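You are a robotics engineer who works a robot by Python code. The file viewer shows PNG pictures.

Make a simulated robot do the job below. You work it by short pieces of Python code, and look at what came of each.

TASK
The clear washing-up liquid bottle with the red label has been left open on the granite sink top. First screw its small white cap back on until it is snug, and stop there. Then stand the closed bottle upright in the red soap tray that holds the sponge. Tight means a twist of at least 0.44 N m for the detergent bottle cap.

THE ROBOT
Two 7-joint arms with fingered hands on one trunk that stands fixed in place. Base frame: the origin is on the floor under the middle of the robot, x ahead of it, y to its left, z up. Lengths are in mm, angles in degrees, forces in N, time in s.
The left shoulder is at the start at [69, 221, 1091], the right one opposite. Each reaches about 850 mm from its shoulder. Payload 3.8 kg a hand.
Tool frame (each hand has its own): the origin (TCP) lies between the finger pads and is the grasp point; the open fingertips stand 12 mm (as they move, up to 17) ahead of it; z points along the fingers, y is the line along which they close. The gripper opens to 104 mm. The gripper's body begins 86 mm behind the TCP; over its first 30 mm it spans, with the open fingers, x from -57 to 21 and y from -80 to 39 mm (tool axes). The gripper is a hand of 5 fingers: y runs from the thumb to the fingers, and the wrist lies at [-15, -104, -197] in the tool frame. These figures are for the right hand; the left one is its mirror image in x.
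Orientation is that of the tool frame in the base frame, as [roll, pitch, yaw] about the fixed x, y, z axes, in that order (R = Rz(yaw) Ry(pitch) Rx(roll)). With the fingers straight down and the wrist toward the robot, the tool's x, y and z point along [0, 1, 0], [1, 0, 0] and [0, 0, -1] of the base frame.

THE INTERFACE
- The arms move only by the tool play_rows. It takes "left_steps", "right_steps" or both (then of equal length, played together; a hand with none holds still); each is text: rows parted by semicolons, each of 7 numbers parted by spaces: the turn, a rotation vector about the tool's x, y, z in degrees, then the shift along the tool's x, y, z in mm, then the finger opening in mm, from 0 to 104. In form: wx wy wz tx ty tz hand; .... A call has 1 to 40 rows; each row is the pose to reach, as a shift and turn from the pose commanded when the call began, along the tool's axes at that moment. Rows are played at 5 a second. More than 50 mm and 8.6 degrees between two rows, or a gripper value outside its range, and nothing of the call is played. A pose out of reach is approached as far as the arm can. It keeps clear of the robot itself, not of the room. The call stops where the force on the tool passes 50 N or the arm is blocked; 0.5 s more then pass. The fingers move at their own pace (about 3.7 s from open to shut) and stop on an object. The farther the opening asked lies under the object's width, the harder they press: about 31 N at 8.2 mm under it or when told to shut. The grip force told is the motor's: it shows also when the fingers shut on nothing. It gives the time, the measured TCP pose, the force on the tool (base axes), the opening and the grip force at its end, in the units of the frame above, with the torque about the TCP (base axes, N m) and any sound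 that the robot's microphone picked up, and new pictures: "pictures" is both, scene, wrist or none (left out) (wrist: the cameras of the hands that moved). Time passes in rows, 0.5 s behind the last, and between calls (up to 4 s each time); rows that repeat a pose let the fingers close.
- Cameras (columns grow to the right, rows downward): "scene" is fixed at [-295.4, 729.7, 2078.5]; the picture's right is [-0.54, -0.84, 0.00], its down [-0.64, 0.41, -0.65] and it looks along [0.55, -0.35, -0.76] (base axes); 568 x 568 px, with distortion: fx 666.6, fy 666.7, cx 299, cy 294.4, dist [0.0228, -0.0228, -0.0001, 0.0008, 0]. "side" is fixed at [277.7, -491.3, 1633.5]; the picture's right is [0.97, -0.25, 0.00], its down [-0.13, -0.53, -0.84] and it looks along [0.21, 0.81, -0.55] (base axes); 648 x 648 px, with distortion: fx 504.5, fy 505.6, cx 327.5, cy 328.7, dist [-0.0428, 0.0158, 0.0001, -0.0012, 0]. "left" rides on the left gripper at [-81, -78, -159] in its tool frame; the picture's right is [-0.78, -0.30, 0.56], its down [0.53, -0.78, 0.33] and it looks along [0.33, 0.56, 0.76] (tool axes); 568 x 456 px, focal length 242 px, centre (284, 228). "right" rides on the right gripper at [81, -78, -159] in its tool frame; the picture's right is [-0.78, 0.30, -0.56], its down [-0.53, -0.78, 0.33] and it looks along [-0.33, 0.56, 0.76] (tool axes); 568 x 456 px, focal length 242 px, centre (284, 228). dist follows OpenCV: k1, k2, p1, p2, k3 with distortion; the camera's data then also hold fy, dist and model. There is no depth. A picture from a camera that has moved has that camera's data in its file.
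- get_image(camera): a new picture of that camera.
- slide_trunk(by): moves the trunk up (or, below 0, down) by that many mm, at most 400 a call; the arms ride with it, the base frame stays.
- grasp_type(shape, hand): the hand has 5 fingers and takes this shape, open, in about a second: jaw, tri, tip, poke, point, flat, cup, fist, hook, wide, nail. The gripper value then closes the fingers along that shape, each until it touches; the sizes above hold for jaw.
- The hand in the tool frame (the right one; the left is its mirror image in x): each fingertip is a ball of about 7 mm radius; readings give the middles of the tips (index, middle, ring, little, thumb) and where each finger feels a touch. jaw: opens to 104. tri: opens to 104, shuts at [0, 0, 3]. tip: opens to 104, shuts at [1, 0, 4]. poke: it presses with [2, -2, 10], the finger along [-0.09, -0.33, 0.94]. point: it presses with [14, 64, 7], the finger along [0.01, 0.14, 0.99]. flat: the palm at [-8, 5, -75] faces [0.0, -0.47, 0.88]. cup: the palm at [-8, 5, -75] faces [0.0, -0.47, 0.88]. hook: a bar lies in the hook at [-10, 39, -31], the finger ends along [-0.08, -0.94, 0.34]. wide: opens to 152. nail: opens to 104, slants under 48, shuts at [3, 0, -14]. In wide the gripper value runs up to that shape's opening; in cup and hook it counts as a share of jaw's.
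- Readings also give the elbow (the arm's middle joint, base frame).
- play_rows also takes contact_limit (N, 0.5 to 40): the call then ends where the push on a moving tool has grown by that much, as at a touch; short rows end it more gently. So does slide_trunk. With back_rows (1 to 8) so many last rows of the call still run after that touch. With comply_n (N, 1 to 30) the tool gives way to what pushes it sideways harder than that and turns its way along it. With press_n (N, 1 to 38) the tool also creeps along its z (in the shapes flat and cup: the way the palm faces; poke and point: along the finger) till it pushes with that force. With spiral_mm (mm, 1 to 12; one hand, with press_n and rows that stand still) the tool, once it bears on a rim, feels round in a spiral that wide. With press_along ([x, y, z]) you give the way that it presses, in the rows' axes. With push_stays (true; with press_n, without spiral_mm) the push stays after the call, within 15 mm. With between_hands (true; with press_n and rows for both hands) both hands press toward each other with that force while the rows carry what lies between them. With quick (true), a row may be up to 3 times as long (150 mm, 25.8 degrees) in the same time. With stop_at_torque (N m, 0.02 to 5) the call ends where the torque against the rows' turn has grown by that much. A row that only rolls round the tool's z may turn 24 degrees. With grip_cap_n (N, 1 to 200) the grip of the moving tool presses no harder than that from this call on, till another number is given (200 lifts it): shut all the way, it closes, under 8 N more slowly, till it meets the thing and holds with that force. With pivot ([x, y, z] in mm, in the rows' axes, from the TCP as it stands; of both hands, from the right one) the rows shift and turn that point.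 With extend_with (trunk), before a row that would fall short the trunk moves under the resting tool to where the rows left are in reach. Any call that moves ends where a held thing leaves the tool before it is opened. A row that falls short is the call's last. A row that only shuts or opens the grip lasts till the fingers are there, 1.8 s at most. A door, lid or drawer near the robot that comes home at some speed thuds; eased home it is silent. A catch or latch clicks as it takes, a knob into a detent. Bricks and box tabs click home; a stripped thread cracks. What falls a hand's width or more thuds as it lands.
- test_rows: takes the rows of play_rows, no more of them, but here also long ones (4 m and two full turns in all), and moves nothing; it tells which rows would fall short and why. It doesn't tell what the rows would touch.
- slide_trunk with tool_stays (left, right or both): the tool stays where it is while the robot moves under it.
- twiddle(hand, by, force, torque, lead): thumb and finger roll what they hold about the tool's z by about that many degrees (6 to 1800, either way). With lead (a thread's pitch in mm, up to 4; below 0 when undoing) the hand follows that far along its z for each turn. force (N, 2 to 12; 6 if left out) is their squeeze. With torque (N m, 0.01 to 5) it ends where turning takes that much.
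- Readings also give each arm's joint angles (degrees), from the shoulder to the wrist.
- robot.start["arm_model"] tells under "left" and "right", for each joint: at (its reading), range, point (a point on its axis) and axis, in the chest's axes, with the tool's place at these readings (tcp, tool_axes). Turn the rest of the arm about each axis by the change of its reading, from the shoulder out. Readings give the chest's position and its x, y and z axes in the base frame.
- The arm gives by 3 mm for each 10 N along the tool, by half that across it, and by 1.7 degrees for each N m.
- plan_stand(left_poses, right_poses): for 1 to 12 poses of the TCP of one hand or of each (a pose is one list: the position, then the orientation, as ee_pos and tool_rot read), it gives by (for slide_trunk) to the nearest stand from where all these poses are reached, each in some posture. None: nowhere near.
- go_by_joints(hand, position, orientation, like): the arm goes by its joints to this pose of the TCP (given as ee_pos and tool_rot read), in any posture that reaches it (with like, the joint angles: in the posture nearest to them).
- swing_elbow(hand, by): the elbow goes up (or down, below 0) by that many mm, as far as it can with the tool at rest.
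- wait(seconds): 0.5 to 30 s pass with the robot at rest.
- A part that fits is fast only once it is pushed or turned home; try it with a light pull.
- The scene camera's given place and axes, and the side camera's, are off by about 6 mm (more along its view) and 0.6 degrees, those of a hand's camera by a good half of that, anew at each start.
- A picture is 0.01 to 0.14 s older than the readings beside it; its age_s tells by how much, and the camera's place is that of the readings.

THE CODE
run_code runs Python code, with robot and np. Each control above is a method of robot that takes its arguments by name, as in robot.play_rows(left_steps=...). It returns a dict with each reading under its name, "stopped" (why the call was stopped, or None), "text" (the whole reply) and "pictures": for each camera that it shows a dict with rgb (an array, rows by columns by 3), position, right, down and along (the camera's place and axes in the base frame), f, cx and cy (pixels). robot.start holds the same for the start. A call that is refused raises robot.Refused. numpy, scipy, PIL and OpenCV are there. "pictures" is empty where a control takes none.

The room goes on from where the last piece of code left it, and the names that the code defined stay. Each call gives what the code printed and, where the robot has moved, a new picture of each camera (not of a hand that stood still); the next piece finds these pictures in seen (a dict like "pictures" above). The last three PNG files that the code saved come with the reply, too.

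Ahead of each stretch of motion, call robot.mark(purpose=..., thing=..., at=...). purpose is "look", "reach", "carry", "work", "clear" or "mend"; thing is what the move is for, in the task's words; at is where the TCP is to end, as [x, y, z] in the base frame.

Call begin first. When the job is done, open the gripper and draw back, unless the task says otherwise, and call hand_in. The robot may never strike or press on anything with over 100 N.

Request:
begin()

```text
The code runs in /workdir/runs/start0.
time: 0.0
left_ee_pos: [484.5, 355.1, 1244.0]
left_tool_rot: [179.9, 0.0, 90.0]
left_force: [-0.6, -0.2, -0.3]
left_wrist_torque: [0.0, 0.02, -0.04]
left_gripper_width: 103.4
left_grip_force: 0.0
left_shape: jaw
left_fingertips: [[-6.0, 58.2, 3.4], [10.6, 59.4, 4.0], [27.8, 60.0, -0.4], [43.0, 57.2, -18.5], [-0.4, -58.2, 2.0]]
left_joint angles: [119.4, 57.5, -47.0, 86.7, 77.0, -115.2, 22.3]
left_elbow: [228.5, 456.2, 1162.0]
right_ee_pos: [596.4, -31.4, 1307.6]
right_tool_rot: [179.9, 0.1, 90.1]
right_force: [0.1, -0.5, -0.5]
right_wrist_torque: [-0.02, 0.0, 0.01]
right_gripper_width: 103.7
right_grip_force: 0.0
right_shape: jaw
right_fingertips: [[5.5, 58.0, 3.1], [-10.8, 58.8, 4.2], [-28.1, 59.6, -0.4], [-42.5, 57.4, -18.9], [0.7, -59.2, 2.2]]
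right_joint angles: [142.5, -3.5, -74.3, 25.3, -102.5, 99.8, -151.8]
right_elbow: [281.0, -176.9, 1285.2]
trunk travel left (down, up): [-175.0, 282.0]
chest position: [30.5, -1.1, 1098.6]
chest axes: [[0.9784, 0.0004, -0.2069], [-0.0004, 1.0, -0.0001], [0.2069, 0.0002, 0.9784]]
at 0 s; pictures: scene, right, left, side
```

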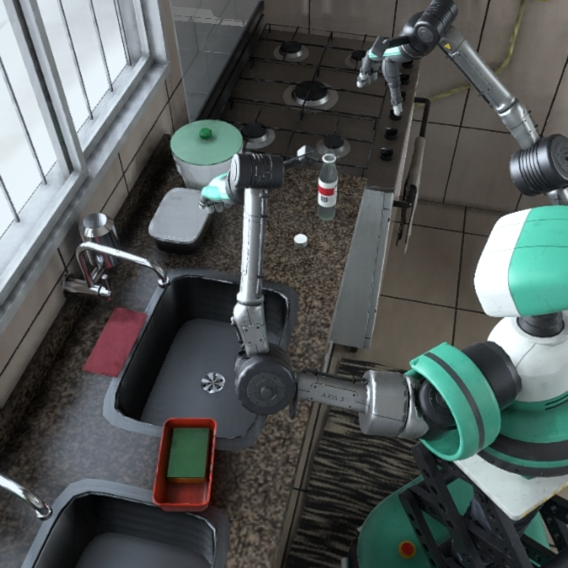

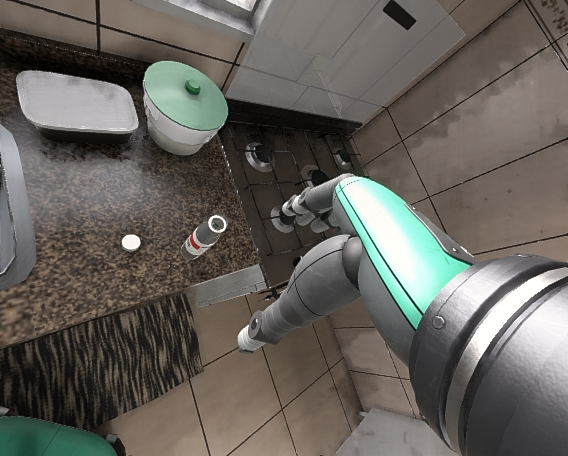

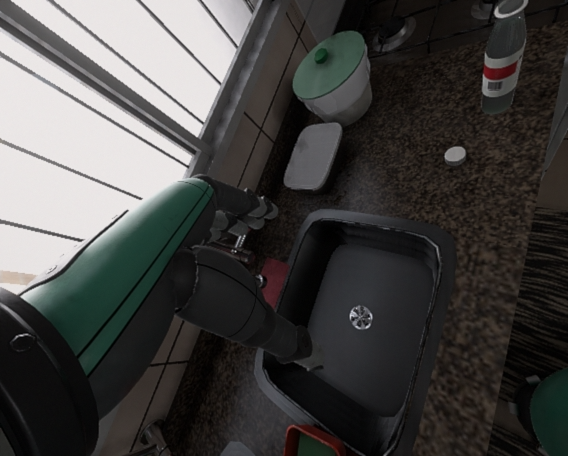

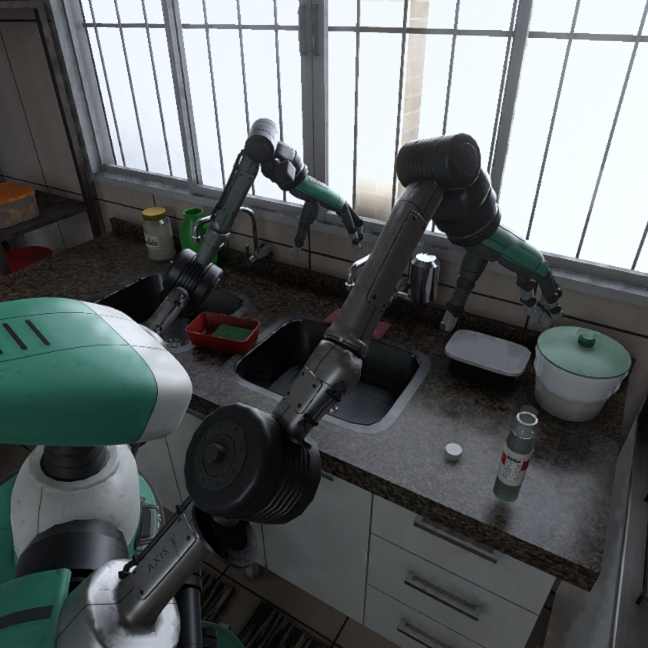

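```python
import json, cv2
from PIL import Image
S=robot.start
for k,v in S.items():
    if k not in('pictures','text'): print(k,v)
for c,p in S['pictures'].items():
    print(c,{k:(v if k!='rgb' else v.shape) for k,v in p.items()})
def crop(p,box,name,s=6):
    im=Image.fromarray(np.asarray(p['rgb']).astype(np.uint8)).crop(box)
    im=im.resize((im.width*s,im.height*s),Image.BICUBIC); im.save(name)
P0=S['pictures']
crop(P0['scene'],(270,135,370,265),'a.png',8)
crop(P0['side'],(430,395,560,515),'b.png',8)
crop(P0['right'],(110,195,240,275),'c.png',8)
```

```text
stopped None
time 0.0
left_ee_pos [484.5, 355.1, 1244.0]
left_tool_rot [179.9, 0.0, 90.0]
left_force [-0.6, -0.2, -0.3]
left_wrist_torque [0.0, 0.02, -0.04]
left_gripper_width 103.4
left_grip_force 0.0
left_shape jaw
left_fingertips [[-6.0, 58.2, 3.4], [10.6, 59.4, 4.0], [27.8, 60.0, -0.4], [43.0, 57.2, -18.5], [-0.4, -58.2, 2.0]]
left_joint angles [119.4, 57.5, -47.0, 86.7, 77.0, -115.2, 22.3]
left_elbow [228.5, 456.2, 1162.0]
right_ee_pos [596.4, -31.4, 1307.6]
right_tool_rot [179.9, 0.1, 90.1]
right_force [0.1, -0.5, -0.5]
right_wrist_torque [-0.02, 0.0, 0.01]
right_gripper_width 103.7
right_grip_force 0.0
right_shape jaw
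right_fingertips [[5.5, 58.0, 3.1], [-10.8, 58.8, 4.2], [-28.1, 59.6, -0.4], [-42.5, 57.4, -18.9], [0.7, -59.2, 2.2]]
right_joint angles [142.5, -3.5, -74.3, 25.3, -102.5, 99.8, -151.8]
right_elbow [281.0, -176.9, 1285.2]
trunk travel left (down, up) [-175.0, 282.0]
chest position [30.5, -1.1, 1098.6]
chest axes [[0.9784, 0.0004, -0.2069], [-0.0004, 1.0, -0.0001], [0.2069, 0.0002, 0.9784]]
arm_model {'left': {'at': [119.43, 57.53, -47.05, 86.68, 76.96, -115.17, 22.31], 'range': [[-66.0, 170.0], [-23.0, 147.0], [-147.0, 147.0], [2.0, 144.0], [-164.0, 164.0], [-115.0, 115.0], [-172.0, 172.0]], 'point': [[39.6, 152.0, 0.2], [39.6, 221.0, 0.2], [80.6, 294.9, 23.4], [182.1, 455.7, 103.9], [219.7, 445.2, 205.7], [270.8, 368.6, 408.8], [312.3, 368.6, 372.7]], 'axis': [[0.0, -1.0, -0.0001], [-0.4916, -0.0001, 0.8708], [-0.4675, -0.8436, -0.264], [0.8604, -0.3658, -0.3548], [-0.2295, 0.3435, -0.9107], [-0.249, -0.9252, -0.2863], [-0.754, -0.0003, 0.6569]], 'slides': [False, False, False, False, False, False, False], 'tcp': [413.8, 353.7, 237.4], 'tool_axes': [[-0.0004, 1.0, 0.0], [0.9784, 0.0004, 0.2069], [0.2069, 0.0001, -0.9784]]}, 'right': {'at': [142.49, -3.53, -74.28, 25.27, -102.54, 99.79, -151.81], 'range': [[-66.0, 170.0], [-23.0, 147.0], [-147.0, 147.0], [2.0, 144.0], [-164.0, 164.0], [-115.0, 115.0], [-172.0, 172.0]], 'point': [[39.6, -152.2, 0.2], [39.6, -221.2, 0.2], [92.8, -215.8, 69.6], [209.6, -174.9, 234.9], [270.4, -150.9, 322.2], [369.0, -47.0, 493.2], [410.5, -47.0, 457.0]], 'axis': [[0.0, -1.0, -0.0001], [0.7934, 0.0001, -0.6087], [0.6075, 0.0615, 0.7919], [-0.7536, -0.2705, 0.5991], [0.4422, 0.4657, 0.7665], [-0.3111, 0.8812, -0.3559], [0.7537, 0.0007, -0.6572]], 'slides': [False, False, False, False, False, False, False], 'tcp': [511.9, -31.9, 321.7], 'tool_axes':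 [[-0.0007, 1.0, 0.0002], [0.9785, 0.0007, 0.2065], [0.2065, 0.0003, -0.9785]]}}
scene {'position': array([-295.4,  729.7, 2078.5]), 'right': array([-0.5358, -0.8444,  0.    ]), 'down': array([-0.6407,  0.4065, -0.6513]), 'along': array([ 0.5499, -0.3489, -0.7588]), 'f': 666.6, 'cx': 299.0, 'cy': 294.4, 'fy': 666.7, 'dist': array([ 0.0228, -0.0228, -0.0001,  0.0008,  0.    ]), 'model': 'radial', 'age_s': 0.017, 'rgb': (568, 568, 3)}
right {'position': array([ 519.6,   49.9, 1466.3]), 'right': array([ 0.2977, -0.7769,  0.5548]), 'down': array([-0.7778, -0.5343, -0.3309]), 'along': array([ 0.5535, -0.333 , -0.7634]), 'f': 242.0, 'cx': 284.0, 'cy': 228.0, 'age_s': 0.014, 'rgb': (456, 568, 3)}
left {'position': array([ 406.4,  272.5, 1403.5]), 'right': array([-0.297 , -0.7769, -0.5553]), 'down': array([-0.7765,  0.5349, -0.3331]), 'along': array([ 0.5558,  0.3322, -0.7621]), 'f': 242.0, 'cx': 284.0, 'cy': 228.0, 'age_s': 0.021, 'rgb': (456, 568, 3)}
side {'position': array([ 277.7, -491.3, 1633.5]), 'right': array([ 0.9693, -0.2459,  0.    ]), 'down': array([-0.1345, -0.5302, -0.8371]), 'along': array([ 0.2059,  0.8114, -0.547 ]), 'f': 504.5, 'cx': 327.5, 'cy': 328.7, 'fy': 505.6, 'dist': array([-0.0428,  0.0158,  0.0001, -0.0012,  0.    ]), 'model': 'radial', 'age_s': 0.034, 'rgb': (648, 648, 3)}
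at 0 s; pictures: a.png, b.png, c.png
```

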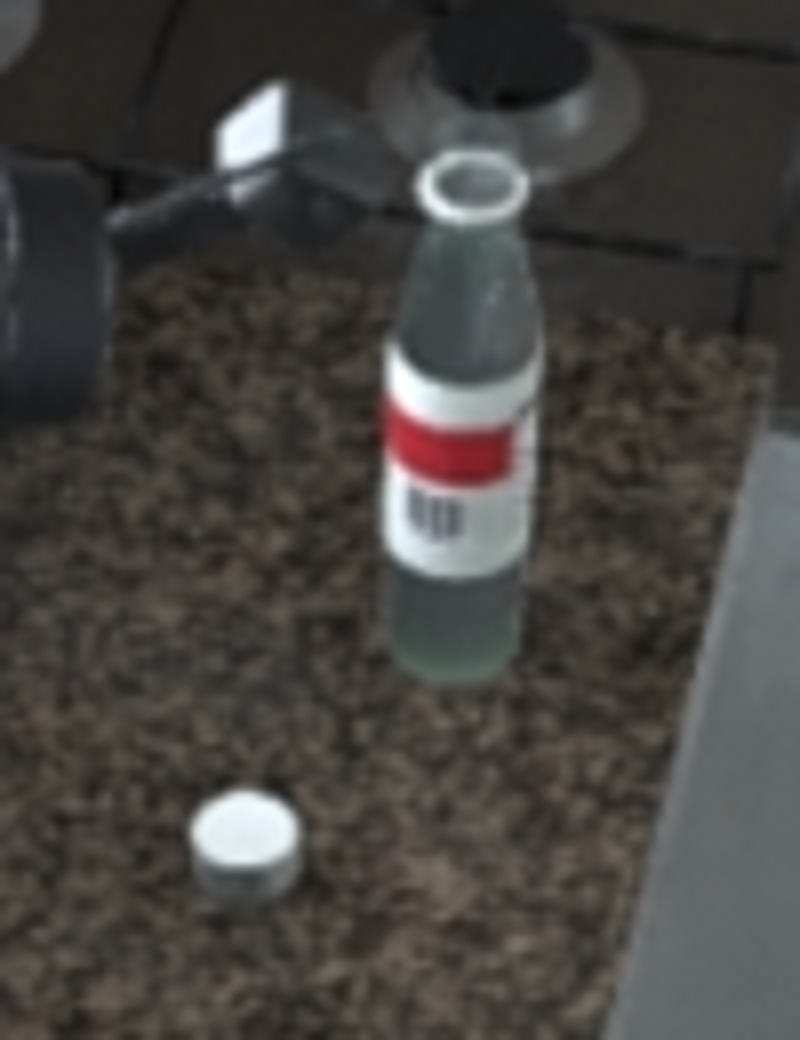

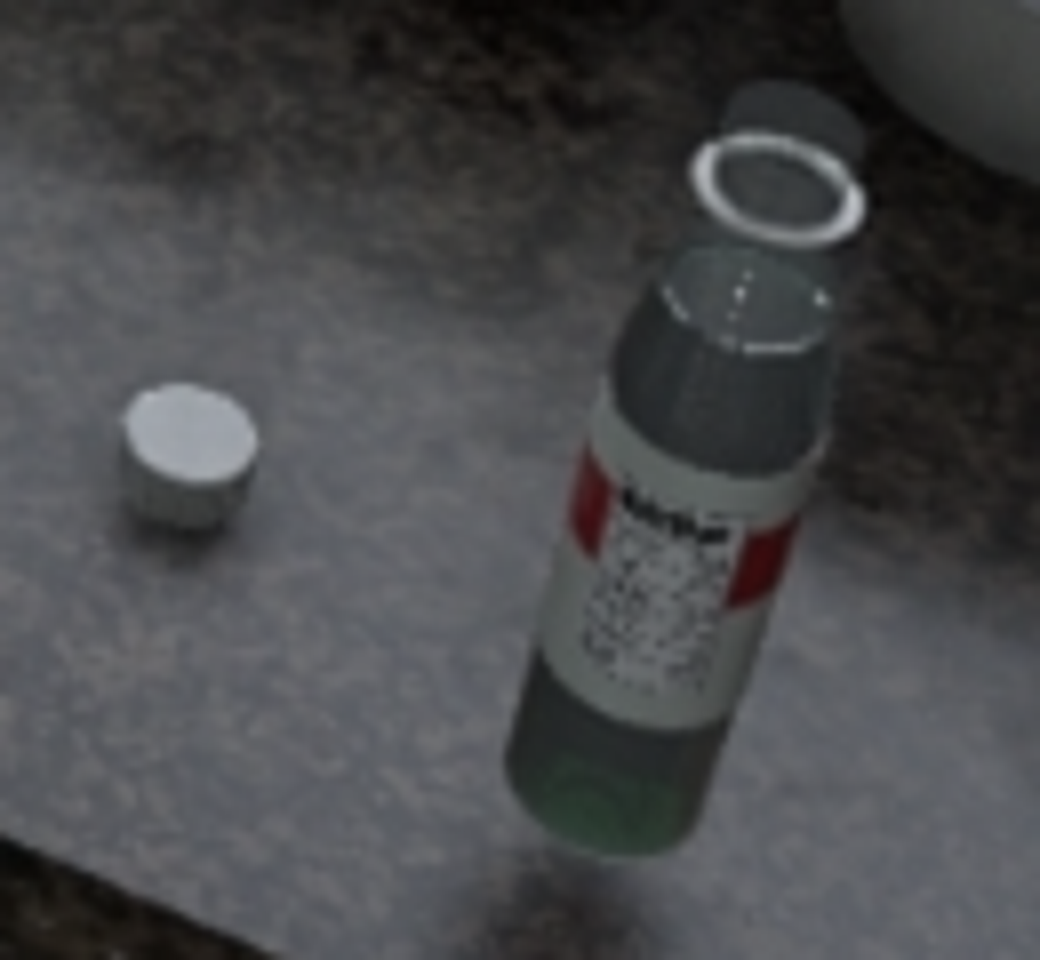

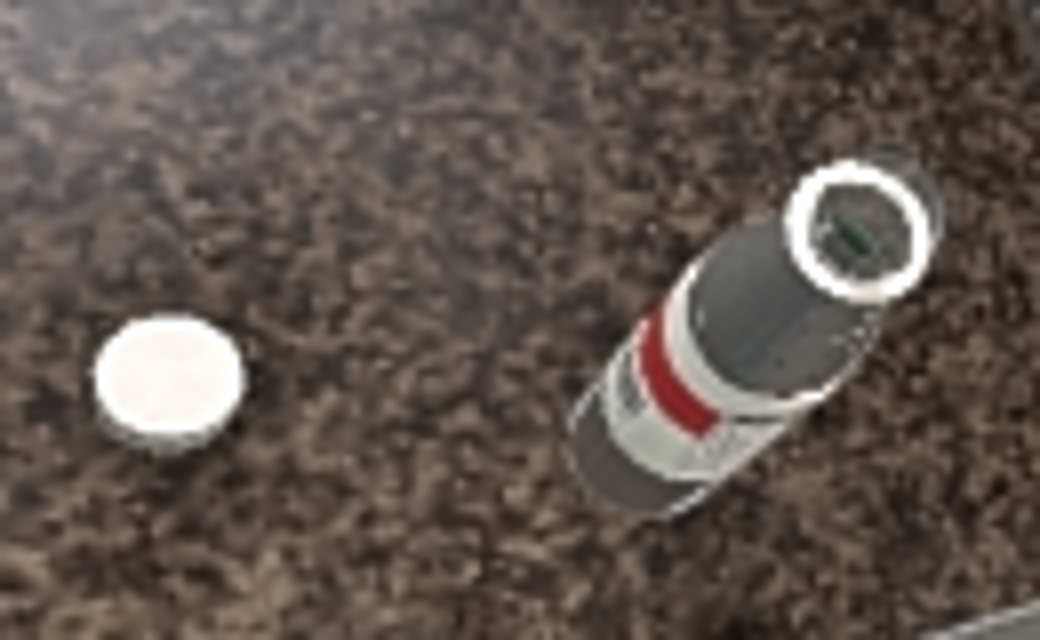

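```python
def crop(p,box,name,s=6,gamma=1.0):
    a=np.asarray(p['rgb']).astype(np.float32)/255
    a=(a**gamma*255).astype(np.uint8)
    im=Image.fromarray(a).crop(box)
    im=im.resize((im.width*s,im.height*s),Image.BICUBIC); im.save(name)
crop(P0['scene'],(130,400,250,530),'a.png',8,0.7)
crop(P0['side'],(160,290,290,380),'b.png',8,0.6)
crop(P0['left'],(430,0,560,180),'c.png',6,0.7)
```

```text
at 0 s; pictures: a.png, b.png, c.png
```

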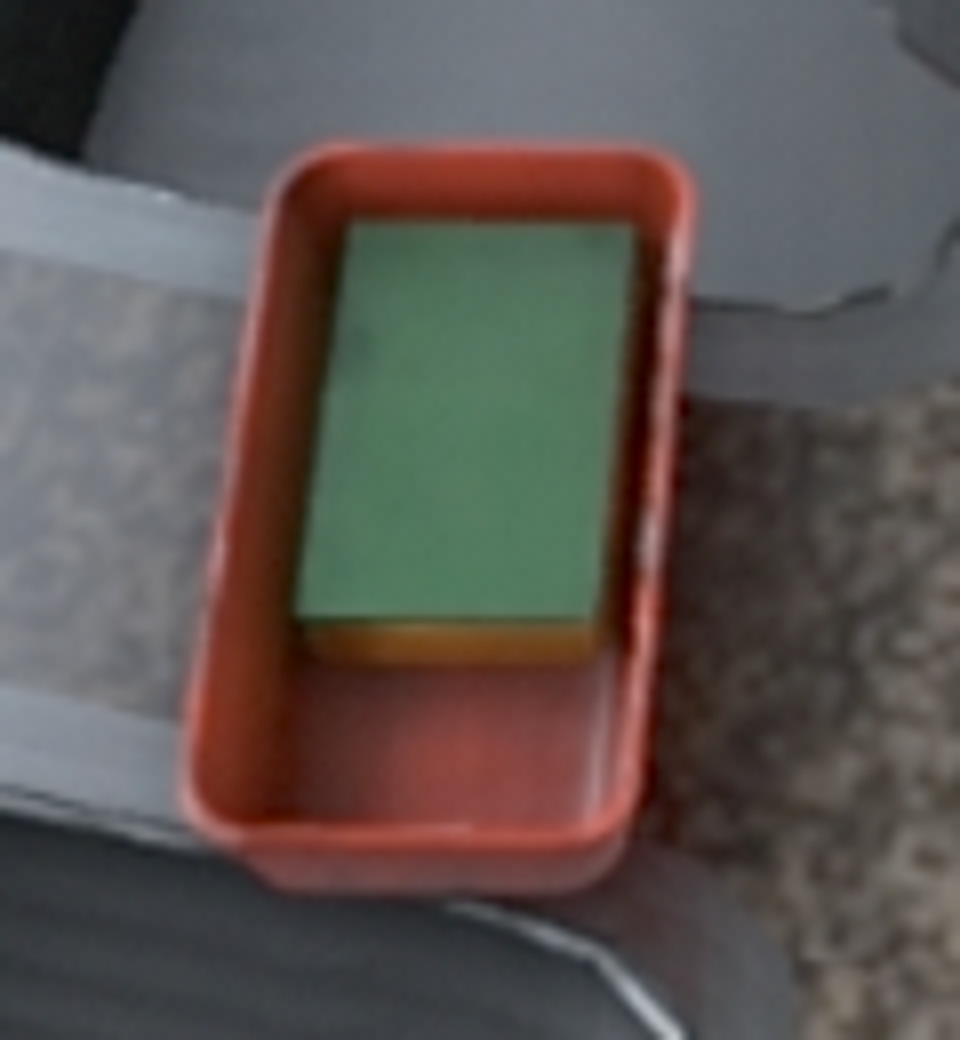

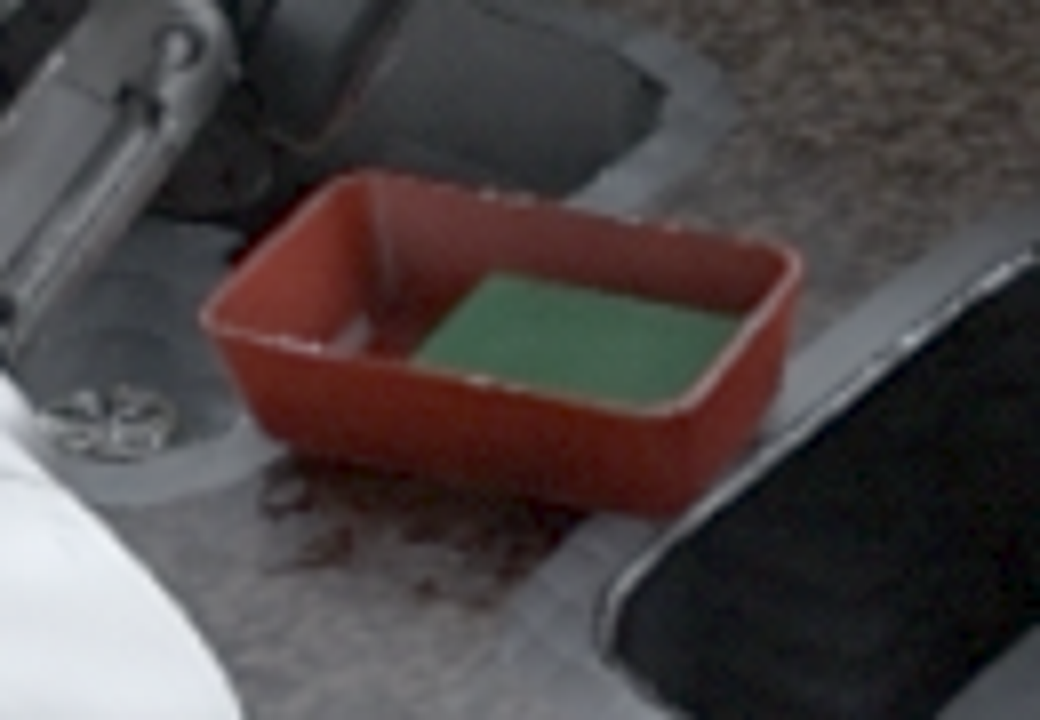

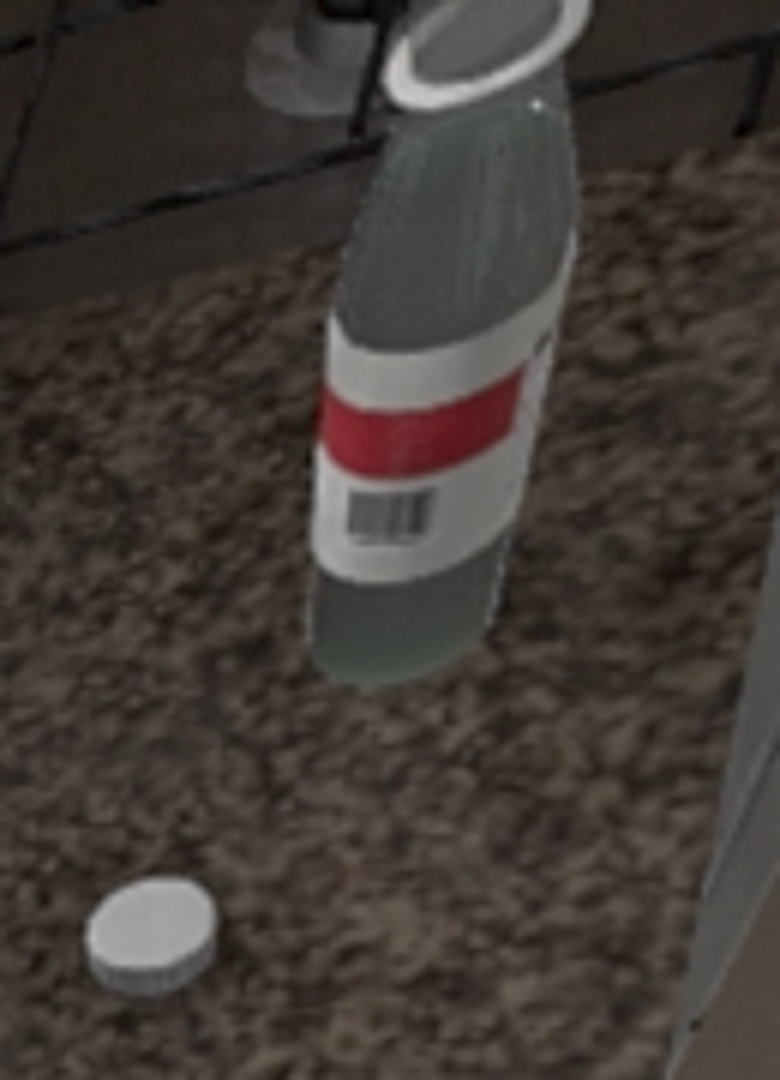

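```python
from scipy.spatial.transform import Rotation as Rot
from scipy.optimize import least_squares
np.set_printoptions(precision=2,suppress=True,linewidth=150)
def camR(p): return np.array([p['right'],p['down'],p['along']],float)
def ray(p,uv):
    K=np.array([[p['f'],0,p['cx']],[0,p.get('fy',p['f']),p['cy']],[0,0,1.]])
    d=np.array(p.get('dist',np.zeros(5)),float)
    x=cv2.undistortPoints(np.array([[uv]],float),K,d)[0,0]
    v=camR(p).T@np.array([x[0],x[1],1]); return np.array(p['position'],float),v/np.linalg.norm(v)
def proj(p,X):
    X=np.atleast_2d(np.array(X,float))
    Xc=(X-p['position'])@camR(p).T
    K=np.array([[p['f'],0,p['cx']],[0,p.get('fy',p['f']),p['cy']],[0,0,1.]])
    d=np.array(p.get('dist',np.zeros(5)),float)
    return cv2.projectPoints(Xc.reshape(-1,1,3),np.zeros(3),np.zeros(3),K,d)[0].reshape(-1,2)
def tri(obs):
    A=np.zeros((3,3));b=np.zeros(3);rs=[]
    for p,uv in obs:
        o,v=ray(p,uv);M=np.eye(3)-np.outer(v,v);A+=M;b+=M@o;rs.append((o,M))
    X=np.linalg.solve(A,b);return X,np.array([np.linalg.norm(M@(X-o)) for o,M in rs])
def onz(p,uv,z):
    o,v=ray(p,uv);return o+v*(z-o[2])/v[2]
def px(x0,y0,s,u,v): return (x0+u/s,y0+v/s)
sc,sd,rc,lc=P0['scene'],P0['side'],P0['right'],P0['left']
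capobs=[(sc,px(270,135,8,246,829)),(sd,px(430,395,8,191,433)),(rc,px(110,195,8,170,375)),(lc,px(430,0,6,152,922))]
ringobs=[(sc,px(270,135,8,473,186)),(sd,px(430,395,8,778,189)),(rc,px(110,195,8,858,231))]
print('cap',tri(capobs));print('ring',tri(ringobs))
print('sponge c',tri([(sc,px(130,400,8,299,615)),(sd,px(160,290,8,490,271))]))
for nm,a,b in [('farL',(205,830),(355,172)),('farR',(295,160),(795,250)),('nearR',(680,160),(675,410)),('nearL',(620,830),(208,322))]:
    print(nm,tri([(sc,px(130,400,8,*a)),(sd,px(160,290,8,*b))]))
```

```text
cap (array([674.24, 103.28, 929.77]), array([9.5 , 6.61, 7.14, 5.54]))
ring (array([ 725.19,   -2.45, 1091.7 ]), array([10.28,  6.56,  8.86]))
sponge c (array([286.04, 641.25, 933.64]), array([5.38, 5.38]))
farL (array([245.17, 681.88, 951.29]), array([2.71, 2.71]))
farR (array([380.32, 594.75, 955.81]), array([5.56, 5.56]))
nearR (array([333.17, 517.02, 953.85]), array([4.79, 4.79]))
nearL (array([196.86, 604.95, 949.65]), array([3., 3.]))
at 0 s; pictures: none, as the robot has not moved
```

```python
def avg_img(cam,n=8):
    ims=[];
    for i in range(n):
        r=robot.get_image(camera=cam)
        p=r['pictures'][cam] if 'pictures' in r else r
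        ims.append(np.asarray(p['rgb']).astype(np.float32))
    q=dict(p);q['rgb']=np.mean(ims,0);q['sd']=np.std(ims,0).mean();return q,r
q,r=avg_img('scene',2)
print({k:v for k,v in r.items() if k!='pictures'},q['sd'])
def rect(p,z,x0,x1,y0,y1,res=1.0):
    xs=np.arange(x1,x0,-res);ys=np.arange(y1,y0,-res)
    X,Y=np.meshgrid(xs,ys,indexing='ij')
    pts=np.stack([X,Y,np.full_like(X,z)],-1).reshape(-1,3)
    Xc=(pts-p['position'])@camR(p).T
    x=Xc[:,0]/Xc[:,2];y=Xc[:,1]/Xc[:,2]
    d=np.array(p.get('dist',np.zeros(5)),float);r2=x*x+y*y
    k=1+d[0]*r2+d[1]*r2*r2
    xd=x*k+2*d[2]*x*y+d[3]*(r2+2*x*x);yd=y*k+d[2]*(r2+2*y*y)+2*d[3]*x*y
    u=(p['f']*xd+p['cx']-0.5);v=(p.get('fy',p['f'])*yd+p['cy']-0.5)
    u[Xc[:,2]<1]=-10
    return cv2.remap(np.asarray(p['rgb']).astype(np.float32),u.reshape(X.shape).astype(np.float32),v.reshape(X.shape).astype(np.float32),cv2.INTER_CUBIC)
ims=[rect(P0[c],912,100,1100,-200,800,2.0) for c in ['scene','side','right','left']]
im=np.vstack([np.hstack(ims[:2]),np.hstack(ims[2:])])
Image.fromarray((np.clip(im/255,0,1)**0.6*255).astype(np.uint8)).save('a.png')
```

```text
{'stopped': None, 'text': 'taken', 'taken': ''} 0.40157324
at 4 s; pictures: a.png
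```

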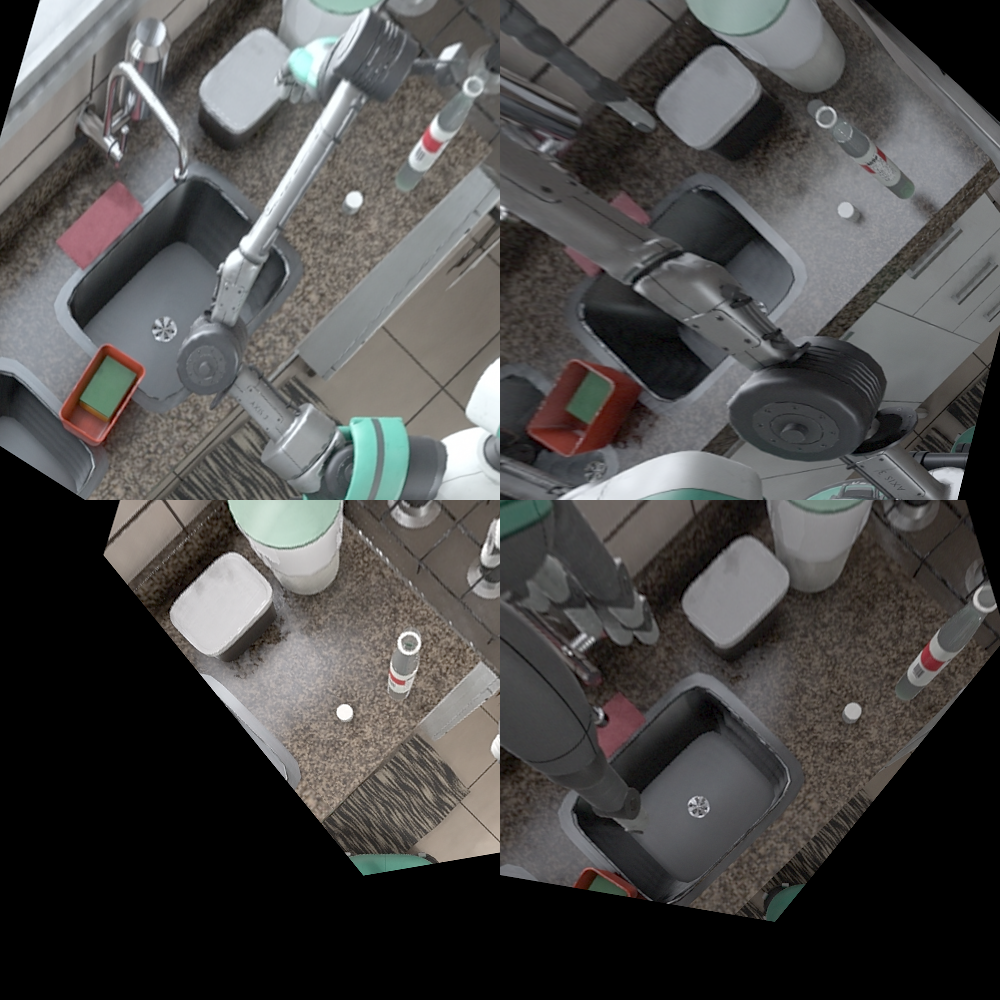

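```python
def hp(im,s1=1.5,s2=6):
    g=np.log(im.mean(-1).clip(3,255)); return (cv2.GaussianBlur(g,(0,0),s1)-cv2.GaussianBlur(g,(0,0),s2)).astype(np.float32)
def match_plane(pa,pb,z,box,mask_fn,step=30,half=28,srch=36,thr=0.5):
    x0,x1,y0,y1=box
    A=rect(pa,z,*box);B=rect(pb,z,*box);a=hp(A);b=hp(B);out=[]
    for i in range(half+srch,a.shape[0]-half-srch,step):
        for j in range(half+srch,a.shape[1]-half-srch,step):
            X=np.array([x1-i,y1-j,z],float)
            if not mask_fn(X): continue
            if A[i-half:i+half+1,j-half:j+half+1].sum(-1).min()<1: continue
            t=a[i-half:i+half+1,j-half:j+half+1]
            if np.abs(t).max()>4.2*t.std(): continue
            w=b[i-half-srch:i+half+srch+1,j-half-srch:j+half+srch+1]
            m=cv2.matchTemplate(w,t,cv2.TM_CCOEFF_NORMED);k=np.unravel_index(m.argmax(),m.shape)
            if m[k]<thr or min(k)==0 or max(k)==2*srch: continue
            di=0.5*(m[k[0]-1,k[1]]-m[k[0]+1,k[1]])/(m[k[0]-1,k[1]]-2*m[k]+m[k[0]+1,k[1]])
            dj=0.5*(m[k[0],k[1]-1]-m[k[0],k[1]+1])/(m[k[0],k[1]-1]-2*m[k]+m[k[0],k[1]+1])
            Xb=X-np.array([k[0]+di-srch,k[1]+dj-srch,0])
            out.append((X,Xb,m[k]))
    return out
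# counter front edge in the rectified view
e1=np.array([1100-2*350,800-2*300.]);e2=np.array([1100-2*165,800-2*475.]);ed=(e2-e1)/np.linalg.norm(e2-e1);en=np.array([-ed[1],ed[0]])
print(ed,en)
def onc(X):
    d=(X[:2]-e1)@en;l=(X[:2]-e1)@ed
    return 30<d<520 and l<490
M={}
for a,b in [('right','scene'),('right','left'),('right','side'),('left','scene'),('scene','side')]:
    M[a,b]=match_plane(P0[a],P0[b],912,(0,1100,-200,950),onc)
    print(a,b,len(M[a,b]))
    for X,Xb,c in M[a,b][::3]: print('  ',X[:2],(Xb-X)[:2],round(float(c),2))
```

```text
[ 0.73 -0.69] [0.69 0.73]
right scene 59
   [1036.  166.] [-4.   11.87] 0.54
   [856. 316.] [ 23.8  -26.16] 0.88
   [856.  16.] [ 24.95 -14.61] 0.59
   [796. 106.] [ 21.79 -11.6 ] 0.67
   [766. 136.] [19.83 -9.44] 0.51
   [766.  46.] [ 20.19 -13.33] 0.68
   [736. 136.] [18.61 -9.13] 0.82
   [736.  46.] [ 19.05 -12.8 ] 0.71
   [706. 106.] [ 26.66 -20.11] 0.66
   [706. -14.] [ 17.   -14.41] 0.56
   [676. 166.] [16.52 -7.66] 0.86
   [676.  76.] [ 28.45 -19.09] 0.6
   [676. -14.] [ 15.97 -13.93] 0.87
   [646. 166.] [14.86 -7.22] 0.89
   [646.  46.] [ 14.4  -11.16] 0.87
   [616. 196.] [13.84 -5.89] 0.88
   [616. 106.] [13.58 -8.85] 0.88
   [586. 196.] [12.55 -5.73] 0.83
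   [586. 106.] [12.23 -8.43] 0.88
   [556. 136.] [10.95 -7.18] 0.93
right left 94
   [976. 316.] [ 33.13 -31.74] 0.75
   [916. 256.] [ 28.22 -34.62] 0.58
   [916.  46.] [  6.32 -13.23] 0.88
   [886. 106.] [  5.16 -11.12] 0.9
   [886.  16.] [  5.53 -14.28] 0.91
   [856. 256.] [-0.06 -7.95] 0.61
   [856. 136.] [ 4.09 -9.99] 0.91
   [856.  46.] [  4.28 -12.95] 0.92
   [826. 166.] [ 2.76 -8.98] 0.81
   [826.  76.] [  2.94 -11.82] 0.92
   [796. 346.] [ 22.38 -32.59] 0.71
   [796. 136.] [ 1.59 -9.59] 0.87
   [766. 226.] [ 0.84 -7.07] 0.8
   [766. 136.] [ 0.67 -9.43] 0.87
   [766.  46.] [  1.07 -12.92] 0.73
   [736. 226.] [-0.12 -6.77] 0.8
   [736. 136.] [-0.41 -9.41] 0.89
   [736.  46.] [  0.2  -12.61] 0.72
   [706. 226.] [-1.33 -6.91] 0.88
   [706. 106.] [  3.76 -17.38] 0.56
   [706. -14.] [ -1.19 -14.45] 0.52
   [676. 226.] [-2.11 -6.82] 0.93
   [676. 136.] [-1.95 -9.84] 0.6
   [676.  46.] [ -1.92 -11.96] 0.95
   [646. 226.] [-3.01 -6.78] 0.94
   [646. 136.] [-3.24 -9.04] 0.76
   [646.  16.] [ -2.84 -12.8 ] 0.9
   [616. 166.] [-3.66 -7.86] 0.95
   [616.  76.] [ -3.7  -10.58] 0.94
   [586. 166.] [-4.58 -7.76] 0.95
   [586.  76.] [ -4.72 -10.42] 0.87
   [526. 136.] [-6.1  -8.19] 0.93
right side 70
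   [1006.  136.] [-32.96  -6.06] 0.55
   [946. 286.] [10.11 25.87] 0.8
   [916.  76.] [  4.22 -13.07] 0.92
   [886. 256.] [17.49 18.28] 0.63
   [886.  46.] [  3.71 -13.54] 0.85
   [856. 286.] [ 9.12 25.14] 0.86
   [856. 106.] [  3.49 -13.26] 0.61
   [856.  16.] [  3.64 -13.9 ] 0.54
   [796. 346.] [15.74 16.81] 0.73
   [796. -74.] [  2.62 -15.32] 0.82
   [766. 166.] [  1.59 -12.49] 0.81
   [736. 196.] [  1.38 -12.22] 0.68
   [706. 286.] [  0.84 -11.81] 0.88
   [706. 196.] [  0.92 -12.17] 0.61
   [706.  76.] [ 1.41 -2.34] 0.59
   [676. 196.] [  0.03 -12.68] 0.72
   [676. 106.] [ 4.94 -1.38] 0.66
   [646. 226.] [ -0.17 -12.73] 0.71
   [646. 136.] [ 6.05 -1.66] 0.63
   [616. 196.] [ -0.35 -13.1 ] 0.85
   [616. 106.] [ -0.39 -13.66] 0.88
   [586. 166.] [ -0.72 -13.13] 0.91
   [586.  76.] [  0.01 -13.01] 0.54
   [526. 136.] [ -0.84 -13.1 ] 0.55
left scene 114
   [886. 256.] [-4.67 11.35] 0.79
   [856. 256.] [4.42 3.39] 0.59
   [856.  16.] [20.3  -0.75] 0.85
   [826. 346.] [ 30.21 -23.87] 0.83
   [826.  16.] [19.76 -0.62] 0.94
   [796.  76.] [19.78 -0.36] 0.94
   [796. -14.] [21.16  2.47] 0.66
   [766. 346.] [21.37  1.91] 0.7
   [766.  76.] [19.23 -0.06] 0.94
   [766. -14.] [32.84 -4.07] 0.67
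   [736. 496.] [21.07  4.16] 0.77
   [736. 256.] [19.95  1.44] 0.56
   [736.  46.] [18.82 -0.09] 0.95
   [736. -44.] [33.17 -2.6 ] 0.63
   [706. 526.] [20.9   3.69] 0.52
   [706. 286.] [19.46  1.61] 0.67
   [706.  76.] [21.09 -1.29] 0.73
   [706. -14.] [18.45  0.37] 0.81
   [676. 166.] [18.46  0.92] 0.88
   [676.  16.] [17.9   0.09] 0.95
   [646. 166.] [17.88  0.95] 0.96
   [646.  16.] [17.53  0.18] 0.93
   [616. 166.] [17.62  1.  ] 0.96
   [616.  76.] [17.2   0.69] 0.94
   [586. 196.] [17.25  1.44] 0.92
   [586. 106.] [16.99  0.95] 0.95
   [556. 736.] [17.44 10.06] 0.7
   [556. 136.] [16.63  1.17] 0.95
   [526. 766.] [17.4  10.47] 0.87
   [526. 226.] [20.08  2.26] 0.53
   [496. 796.] [16.52 11.37] 0.86
   [496. 196.] [15.83  1.85] 0.97
   [466. 796.] [15.81 11.56] 0.85
   [466. 226.] [15.41  2.22] 0.88
   [436. 796.] [15.21 11.73] 0.87
   [436. 256.] [14.85  2.59] 0.88
   [406. 736.] [14.49 10.54] 0.83
   [406. 286.] [14.43  2.91] 0.87
scene side 109
   [1036.  286.] [  3.87 -26.12] 0.51
   [886. 256.] [ 4.51 32.63] 0.69
   [856.  46.] [-20.32  -0.9 ] 0.64
   [826. 256.] [-20.29  -6.85] 0.71
   [796. 346.] [-19.62  -9.15] 0.78
   [796. 256.] [-19.63  -7.  ] 0.78
   [766. 316.] [-18.74  -8.51] 0.75
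   [766. 106.] [-18.8   -2.49] 0.51
   [736. 286.] [-17.52  -7.96] 0.84
   [706. 496.] [-12.74 -15.76] 0.61
   [706. 346.] [-31.57 -32.43] 0.88
   [706.  76.] [-21.72  18.68] 0.6
   [676. 166.] [-15.72  -5.91] 0.74
   [646. 316.] [-35.09  12.88] 0.62
   [646. 136.] [-14.78  -5.49] 0.75
   [646.  46.] [-14.21  -3.32] 0.82
   [616. 436.] [-22.2  -20.45] 0.78
   [616. 286.] [-34.86  14.14] 0.64
   [616. 166.] [-13.63  -6.72] 0.85
   [616.  76.] [-13.62  -4.18] 0.86
   [586. 346.] [  6.9  -21.12] 0.71
   [586. 226.] [-16.85 -18.97] 0.81
   [586. 106.] [-12.75  -5.29] 0.86
   [556. 346.] [ 19.33 -30.72] 0.59
   [556. 166.] [-11.72  -7.5 ] 0.83
   [526. 766.] [-13.02 -22.2 ] 0.83
   [526. 166.] [-11.17  -7.68] 0.87
   [496. 736.] [-11.94 -22.  ] 0.82
   [466. 796.] [-11.26 -23.68] 0.74
   [466. 706.] [-11.12 -21.77] 0.55
   [436. 736.] [-10.61 -22.59] 0.85
   [406. 556.] [-10.01 -24.97] 0.67
   [346. 616.] [-21.09  28.96] 0.87
   [316. 616.] [-1.76 17.11] 0.79
   [256. 706.] [  5.1  -31.26] 0.54
   [256. 466.] [ -4.72 -17.77] 0.79
   [226. 676.] [35.15 -4.4 ] 0.59
at 4 s; pictures: none, as the robot has not moved
```

```python
cams=['scene','side','right','left']
def corr(p,d):
    q=dict(p);R=camR(p)
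    q['position']=np.array(p['position'],float)+R.T@d[:3]
    R2=Rot.from_rotvec(np.radians(d[3:6])).as_matrix().T@R
    q['right'],q['down'],q['along']=R2;return q
def rays(p,uvs):
    K=np.array([[p['f'],0,p['cx']],[0,p.get('fy',p['f']),p['cy']],[0,0,1.]])
    d=np.array(p.get('dist',np.zeros(5)),float)
    x=cv2.undistortPoints(np.array(uvs,float).reshape(-1,1,2),K,d)[:,0]
    v=np.c_[x,np.ones(len(x))]@camR(p);return np.array(p['position'],float),v/np.linalg.norm(v,axis=1)[:,None]
def onzs(p,uvs,z):
    o,v=rays(p,uvs);return o+v*((z-o[2])/v[:,2])[:,None]
def clean(m):
    A=np.array([x[0][:2] for x in m]);B=np.array([x[1][:2] for x in m])
    H,inl=cv2.findHomography(A,B,cv2.RANSAC,0.6);inl=inl.ravel()>0
    return np.array([x[0] for x in m])[inl],np.array([x[1] for x in m])[inl]
PL=[]
for (a,b),m in M.items():
    A,B=clean([x for x in m if x[2]>0.62]);print(a,b,len(A))
    PL.append((a,P0[a],proj(P0[a],A),b,P0[b],proj(P0[b],B)))
PT={'cap':[(c,P0[c],o[1]) for c,o in zip(cams,capobs)],'ring':[(c,P0[c],o[1]) for c,o in zip(cams,ringobs)],
 'sp':[('scene',sc,px(130,400,8,299,615)),('side',sd,px(160,290,8,490,271))]}
sig={'scene':[4,4,7,.4,.4,.4],'side':[4,4,7,.4,.4,.4],'right':[2.5,2.5,3.5,.25,.25,.25],'left':[2.5,2.5,3.5,.25,.25,.25]}
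KN=[]
def resid(x):
    D={c:x[6*i:6*i+6] for i,c in enumerate(cams)};z=x[24];r=[D[c]/sig[c] for c in cams]
    for a,pa,ua,b,pb,ub in PL:
        r.append(((onzs(corr(pa,D[a]),ua,z)-onzs(corr(pb,D[b]),ub,z))[:,:2]/0.5).ravel())
    for k,obs in PT.items():
        o=[(corr(p,D[c]),uv) for c,p,uv in obs];X,_=tri(o)
        for p,uv in o: r.append((proj(p,X)[0]-uv)/0.4)
    for c,p,uv,X,s in KN: r.append((proj(corr(p,D[c]),X)[0]-uv)/s)
    return np.concatenate(r)
def solve():
    global D,ZC,sol
    sol=least_squares(resid,np.r_[np.zeros(24),912.],diff_step=None,x_scale=1.0)
    D={c:sol.x[6*i:6*i+6] for i,c in enumerate(cams)};ZC=sol.x[24]
    C=np.linalg.inv(sol.jac.T@sol.jac)
    for c in cams: print(c,D[c])
    print('z',ZC,np.sqrt(C[24,24]),'rms',np.sqrt(np.mean(sol.fun**2)))
    for k,obs in PT.items(): print(k,tri([(corr(p,D[c]),uv) for c,p,uv in obs]))
solve()
def pose(r,h): return np.array(r[h+'_ee_pos'],float),Rot.from_euler('xyz',r[h+'_tool_rot'],degrees=True).as_matrix()
def tips(r,h):
    p,R=pose(r,h);return np.array(r[h+'_fingertips'])@R.T+p
from PIL import ImageDraw
def over(p,box,name,s=6,gamma=0.7,pts=[],lines=[]):
    a=(np.clip(np.asarray(p['rgb']).astype(np.float32)/255,0,1)**gamma*255).astype(np.uint8)
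    im=Image.fromarray(a).crop(box);im=im.resize((int(im.width*s),int(im.height*s)),Image.BICUBIC);d=ImageDraw.Draw(im)
    if len(pts):
        for u in (proj(p,pts)-box[:2])*s: d.ellipse([u[0]-3,u[1]-3,u[0]+3,u[1]+3],outline=(255,255,0))
    for L in lines:
        u=(proj(p,L)-box[:2])*s;d.line([tuple(x) for x in u],fill=(0,255,255),width=1)
    im.save(name)
T=np.vstack([tips(S,'left'),tips(S,'right')])
over(corr(sc,D['scene']),(180,20,440,240),'a.png',4,pts=T)
over(corr(sd,D['side']),(280,190,580,350),'b.png',4,pts=T)
over(corr(rc,D['right']),(220,170,370,370),'c.png',5,pts=T[5:])
```

```text
right scene 39
right left 75
right side 45
left scene 76
scene side 46
scene [-0.35  2.15  7.51 -0.53  0.08 -0.36]
side [-2.16 -3.98 -2.13 -0.03 -0.14  0.2 ]
right [ 3.48  1.91 -5.89  0.06  0.23 -0.01]
left [-0.1   0.1   9.75 -0.39 -0.3   0.14]
z 902.4489782524097 3.3088684329405105 rms 0.36776937445454516
cap (array([674.37, 108.12, 918.59]), array([0.05, 0.21, 0.26, 0.25]))
ring (array([ 724.19,   -0.16, 1083.75]), array([0.11, 0.22, 0.25]))
sp (array([276.34, 644.99, 933.96]), array([0., 0.]))
at 4 s; pictures: a.png, b.png, c.png
```

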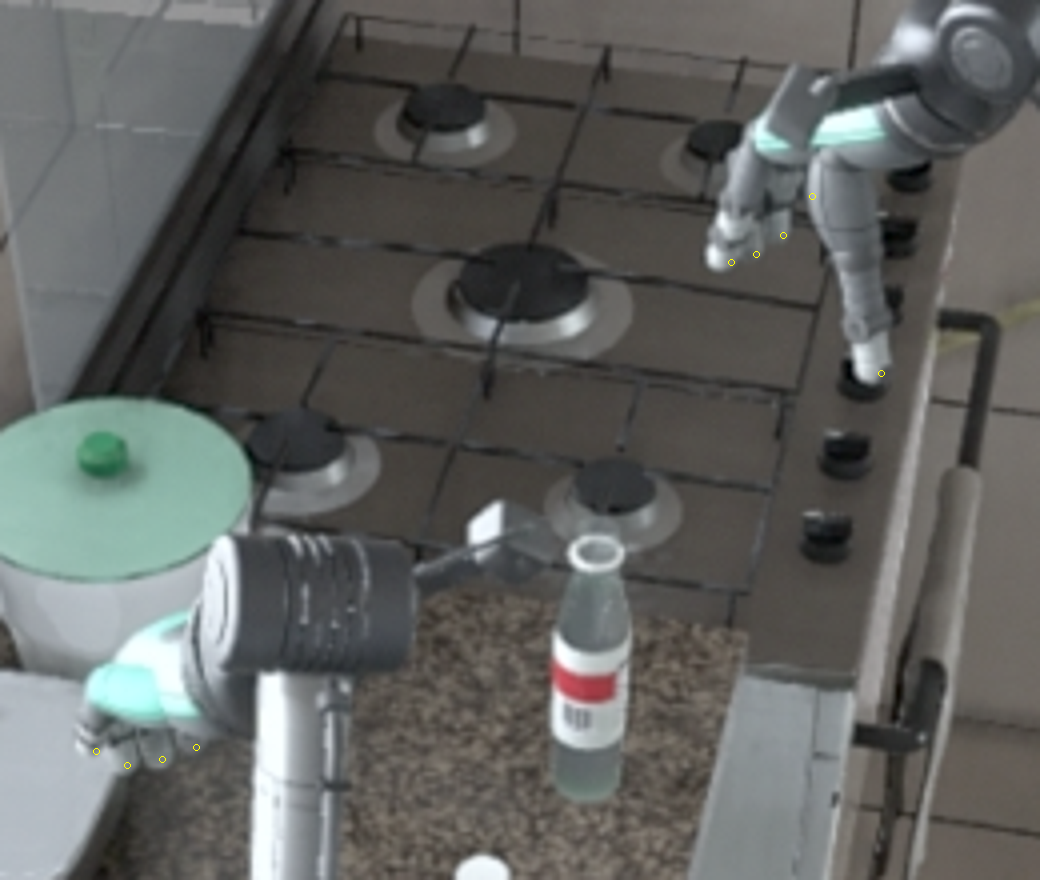

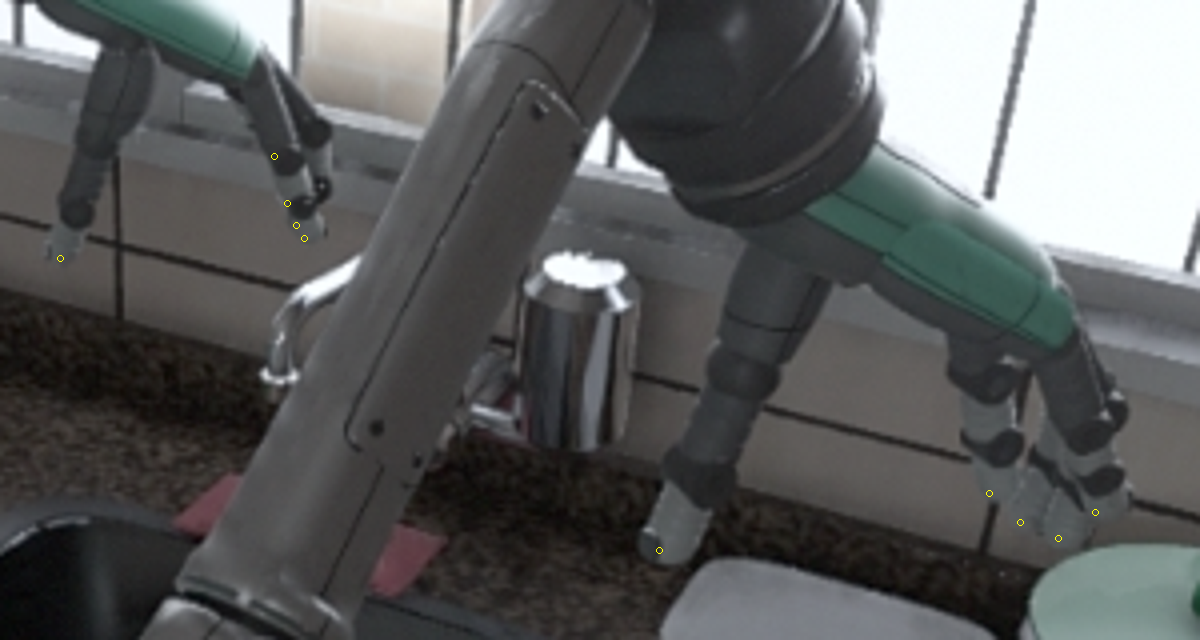

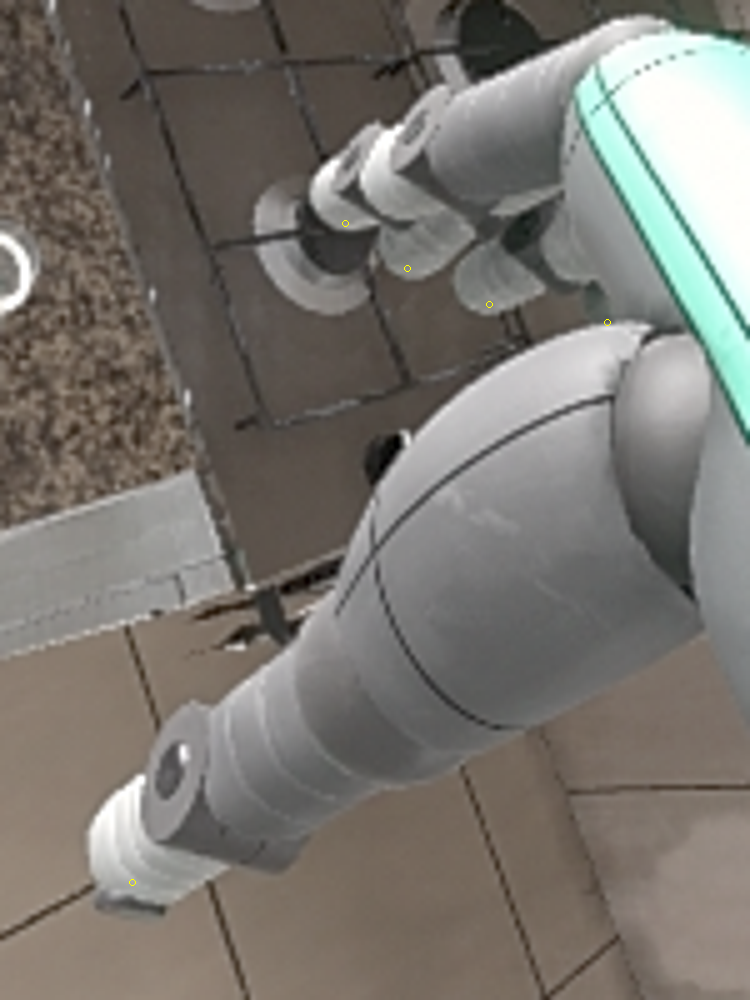

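```python
TL,TR=tips(S,'left'),tips(S,'right')
KN=[('scene',sc,px(180,20,4,872,368),TR[4],1.),('scene',sc,px(180,20,4,723,256),TR[0],1.),('scene',sc,px(180,20,4,121,759),TL[1],1.2),('scene',sc,px(180,20,4,157,753),TL[2],1.2),
('side',sd,px(280,190,4,662,543),TR[4],1.),('side',sd,px(280,190,4,61,252),TL[4],1.),('side',sd,px(280,190,4,1062,531),TR[1],1.3),('side',sd,px(280,190,4,994,488),TR[3],1.3),
('right',rc,px(220,170,5,130,872),TR[4],2.5),('right',rc,px(220,170,5,487,287),TR[2],2.5),('right',rc,px(220,170,5,410,252),TR[1],2.5)]
sig={'scene':[5,5,10,.4,.4,.4],'side':[5,5,10,.4,.4,.4],'right':[3,3,6,.3,.3,.3],'left':[3,3,6,.3,.3,.3]}
solve()
def C(c,p): return corr(p,D[c])
def circ(c,r,z=None,n=48):
    t=np.linspace(0,2*np.pi,n);return np.c_[c[0]+r*np.cos(t),c[1]+r*np.sin(t),np.full(n,c[2] if z is None else z)]
cap=tri([(C(c,p),uv) for c,p,uv in PT['cap']])[0];ring=tri([(C(c,p),uv) for c,p,uv in PT['ring']])[0]
Ls=[circ(cap,16.5),circ(cap,16.5,ZC),circ(ring,17),circ(ring,14,ring[2]+16),circ(ring,23,ZC),circ(ring,23,ZC+45),circ(ring,23,ZC+122)]
over(C('side',sd),(430,395,560,515),'a.png',8,0.6,lines=Ls)
over(C('scene',sc),(270,135,370,265),'b.png',8,0.7,lines=Ls)
over(C('left',lc),(220,170,370,390),'c.png',5,0.5,pts=TL)
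```

```text
scene [ 2.    7.49 -3.98 -0.46  0.05 -0.34]
side [ -2.4   -1.06 -13.57  -0.11  -0.13   0.22]
right [ 5.31  4.02 -5.04  0.06  0.39 -0.03]
left [ 2.2   1.15  9.65 -0.34 -0.32  0.11]
z 894.9458690886106 1.4386426402443293 rms 0.9941986066581956
cap (array([676.68, 104.64, 911.31]), array([0.05, 0.17, 0.3 , 0.26]))
ring (array([ 727.08,   -4.83, 1078.63]), array([0.33, 0.59, 0.47]))
sp (array([273.32, 648.06, 927.11]), array([0., 0.]))
at 4 s; pictures: a.png, b.png, c.png
```

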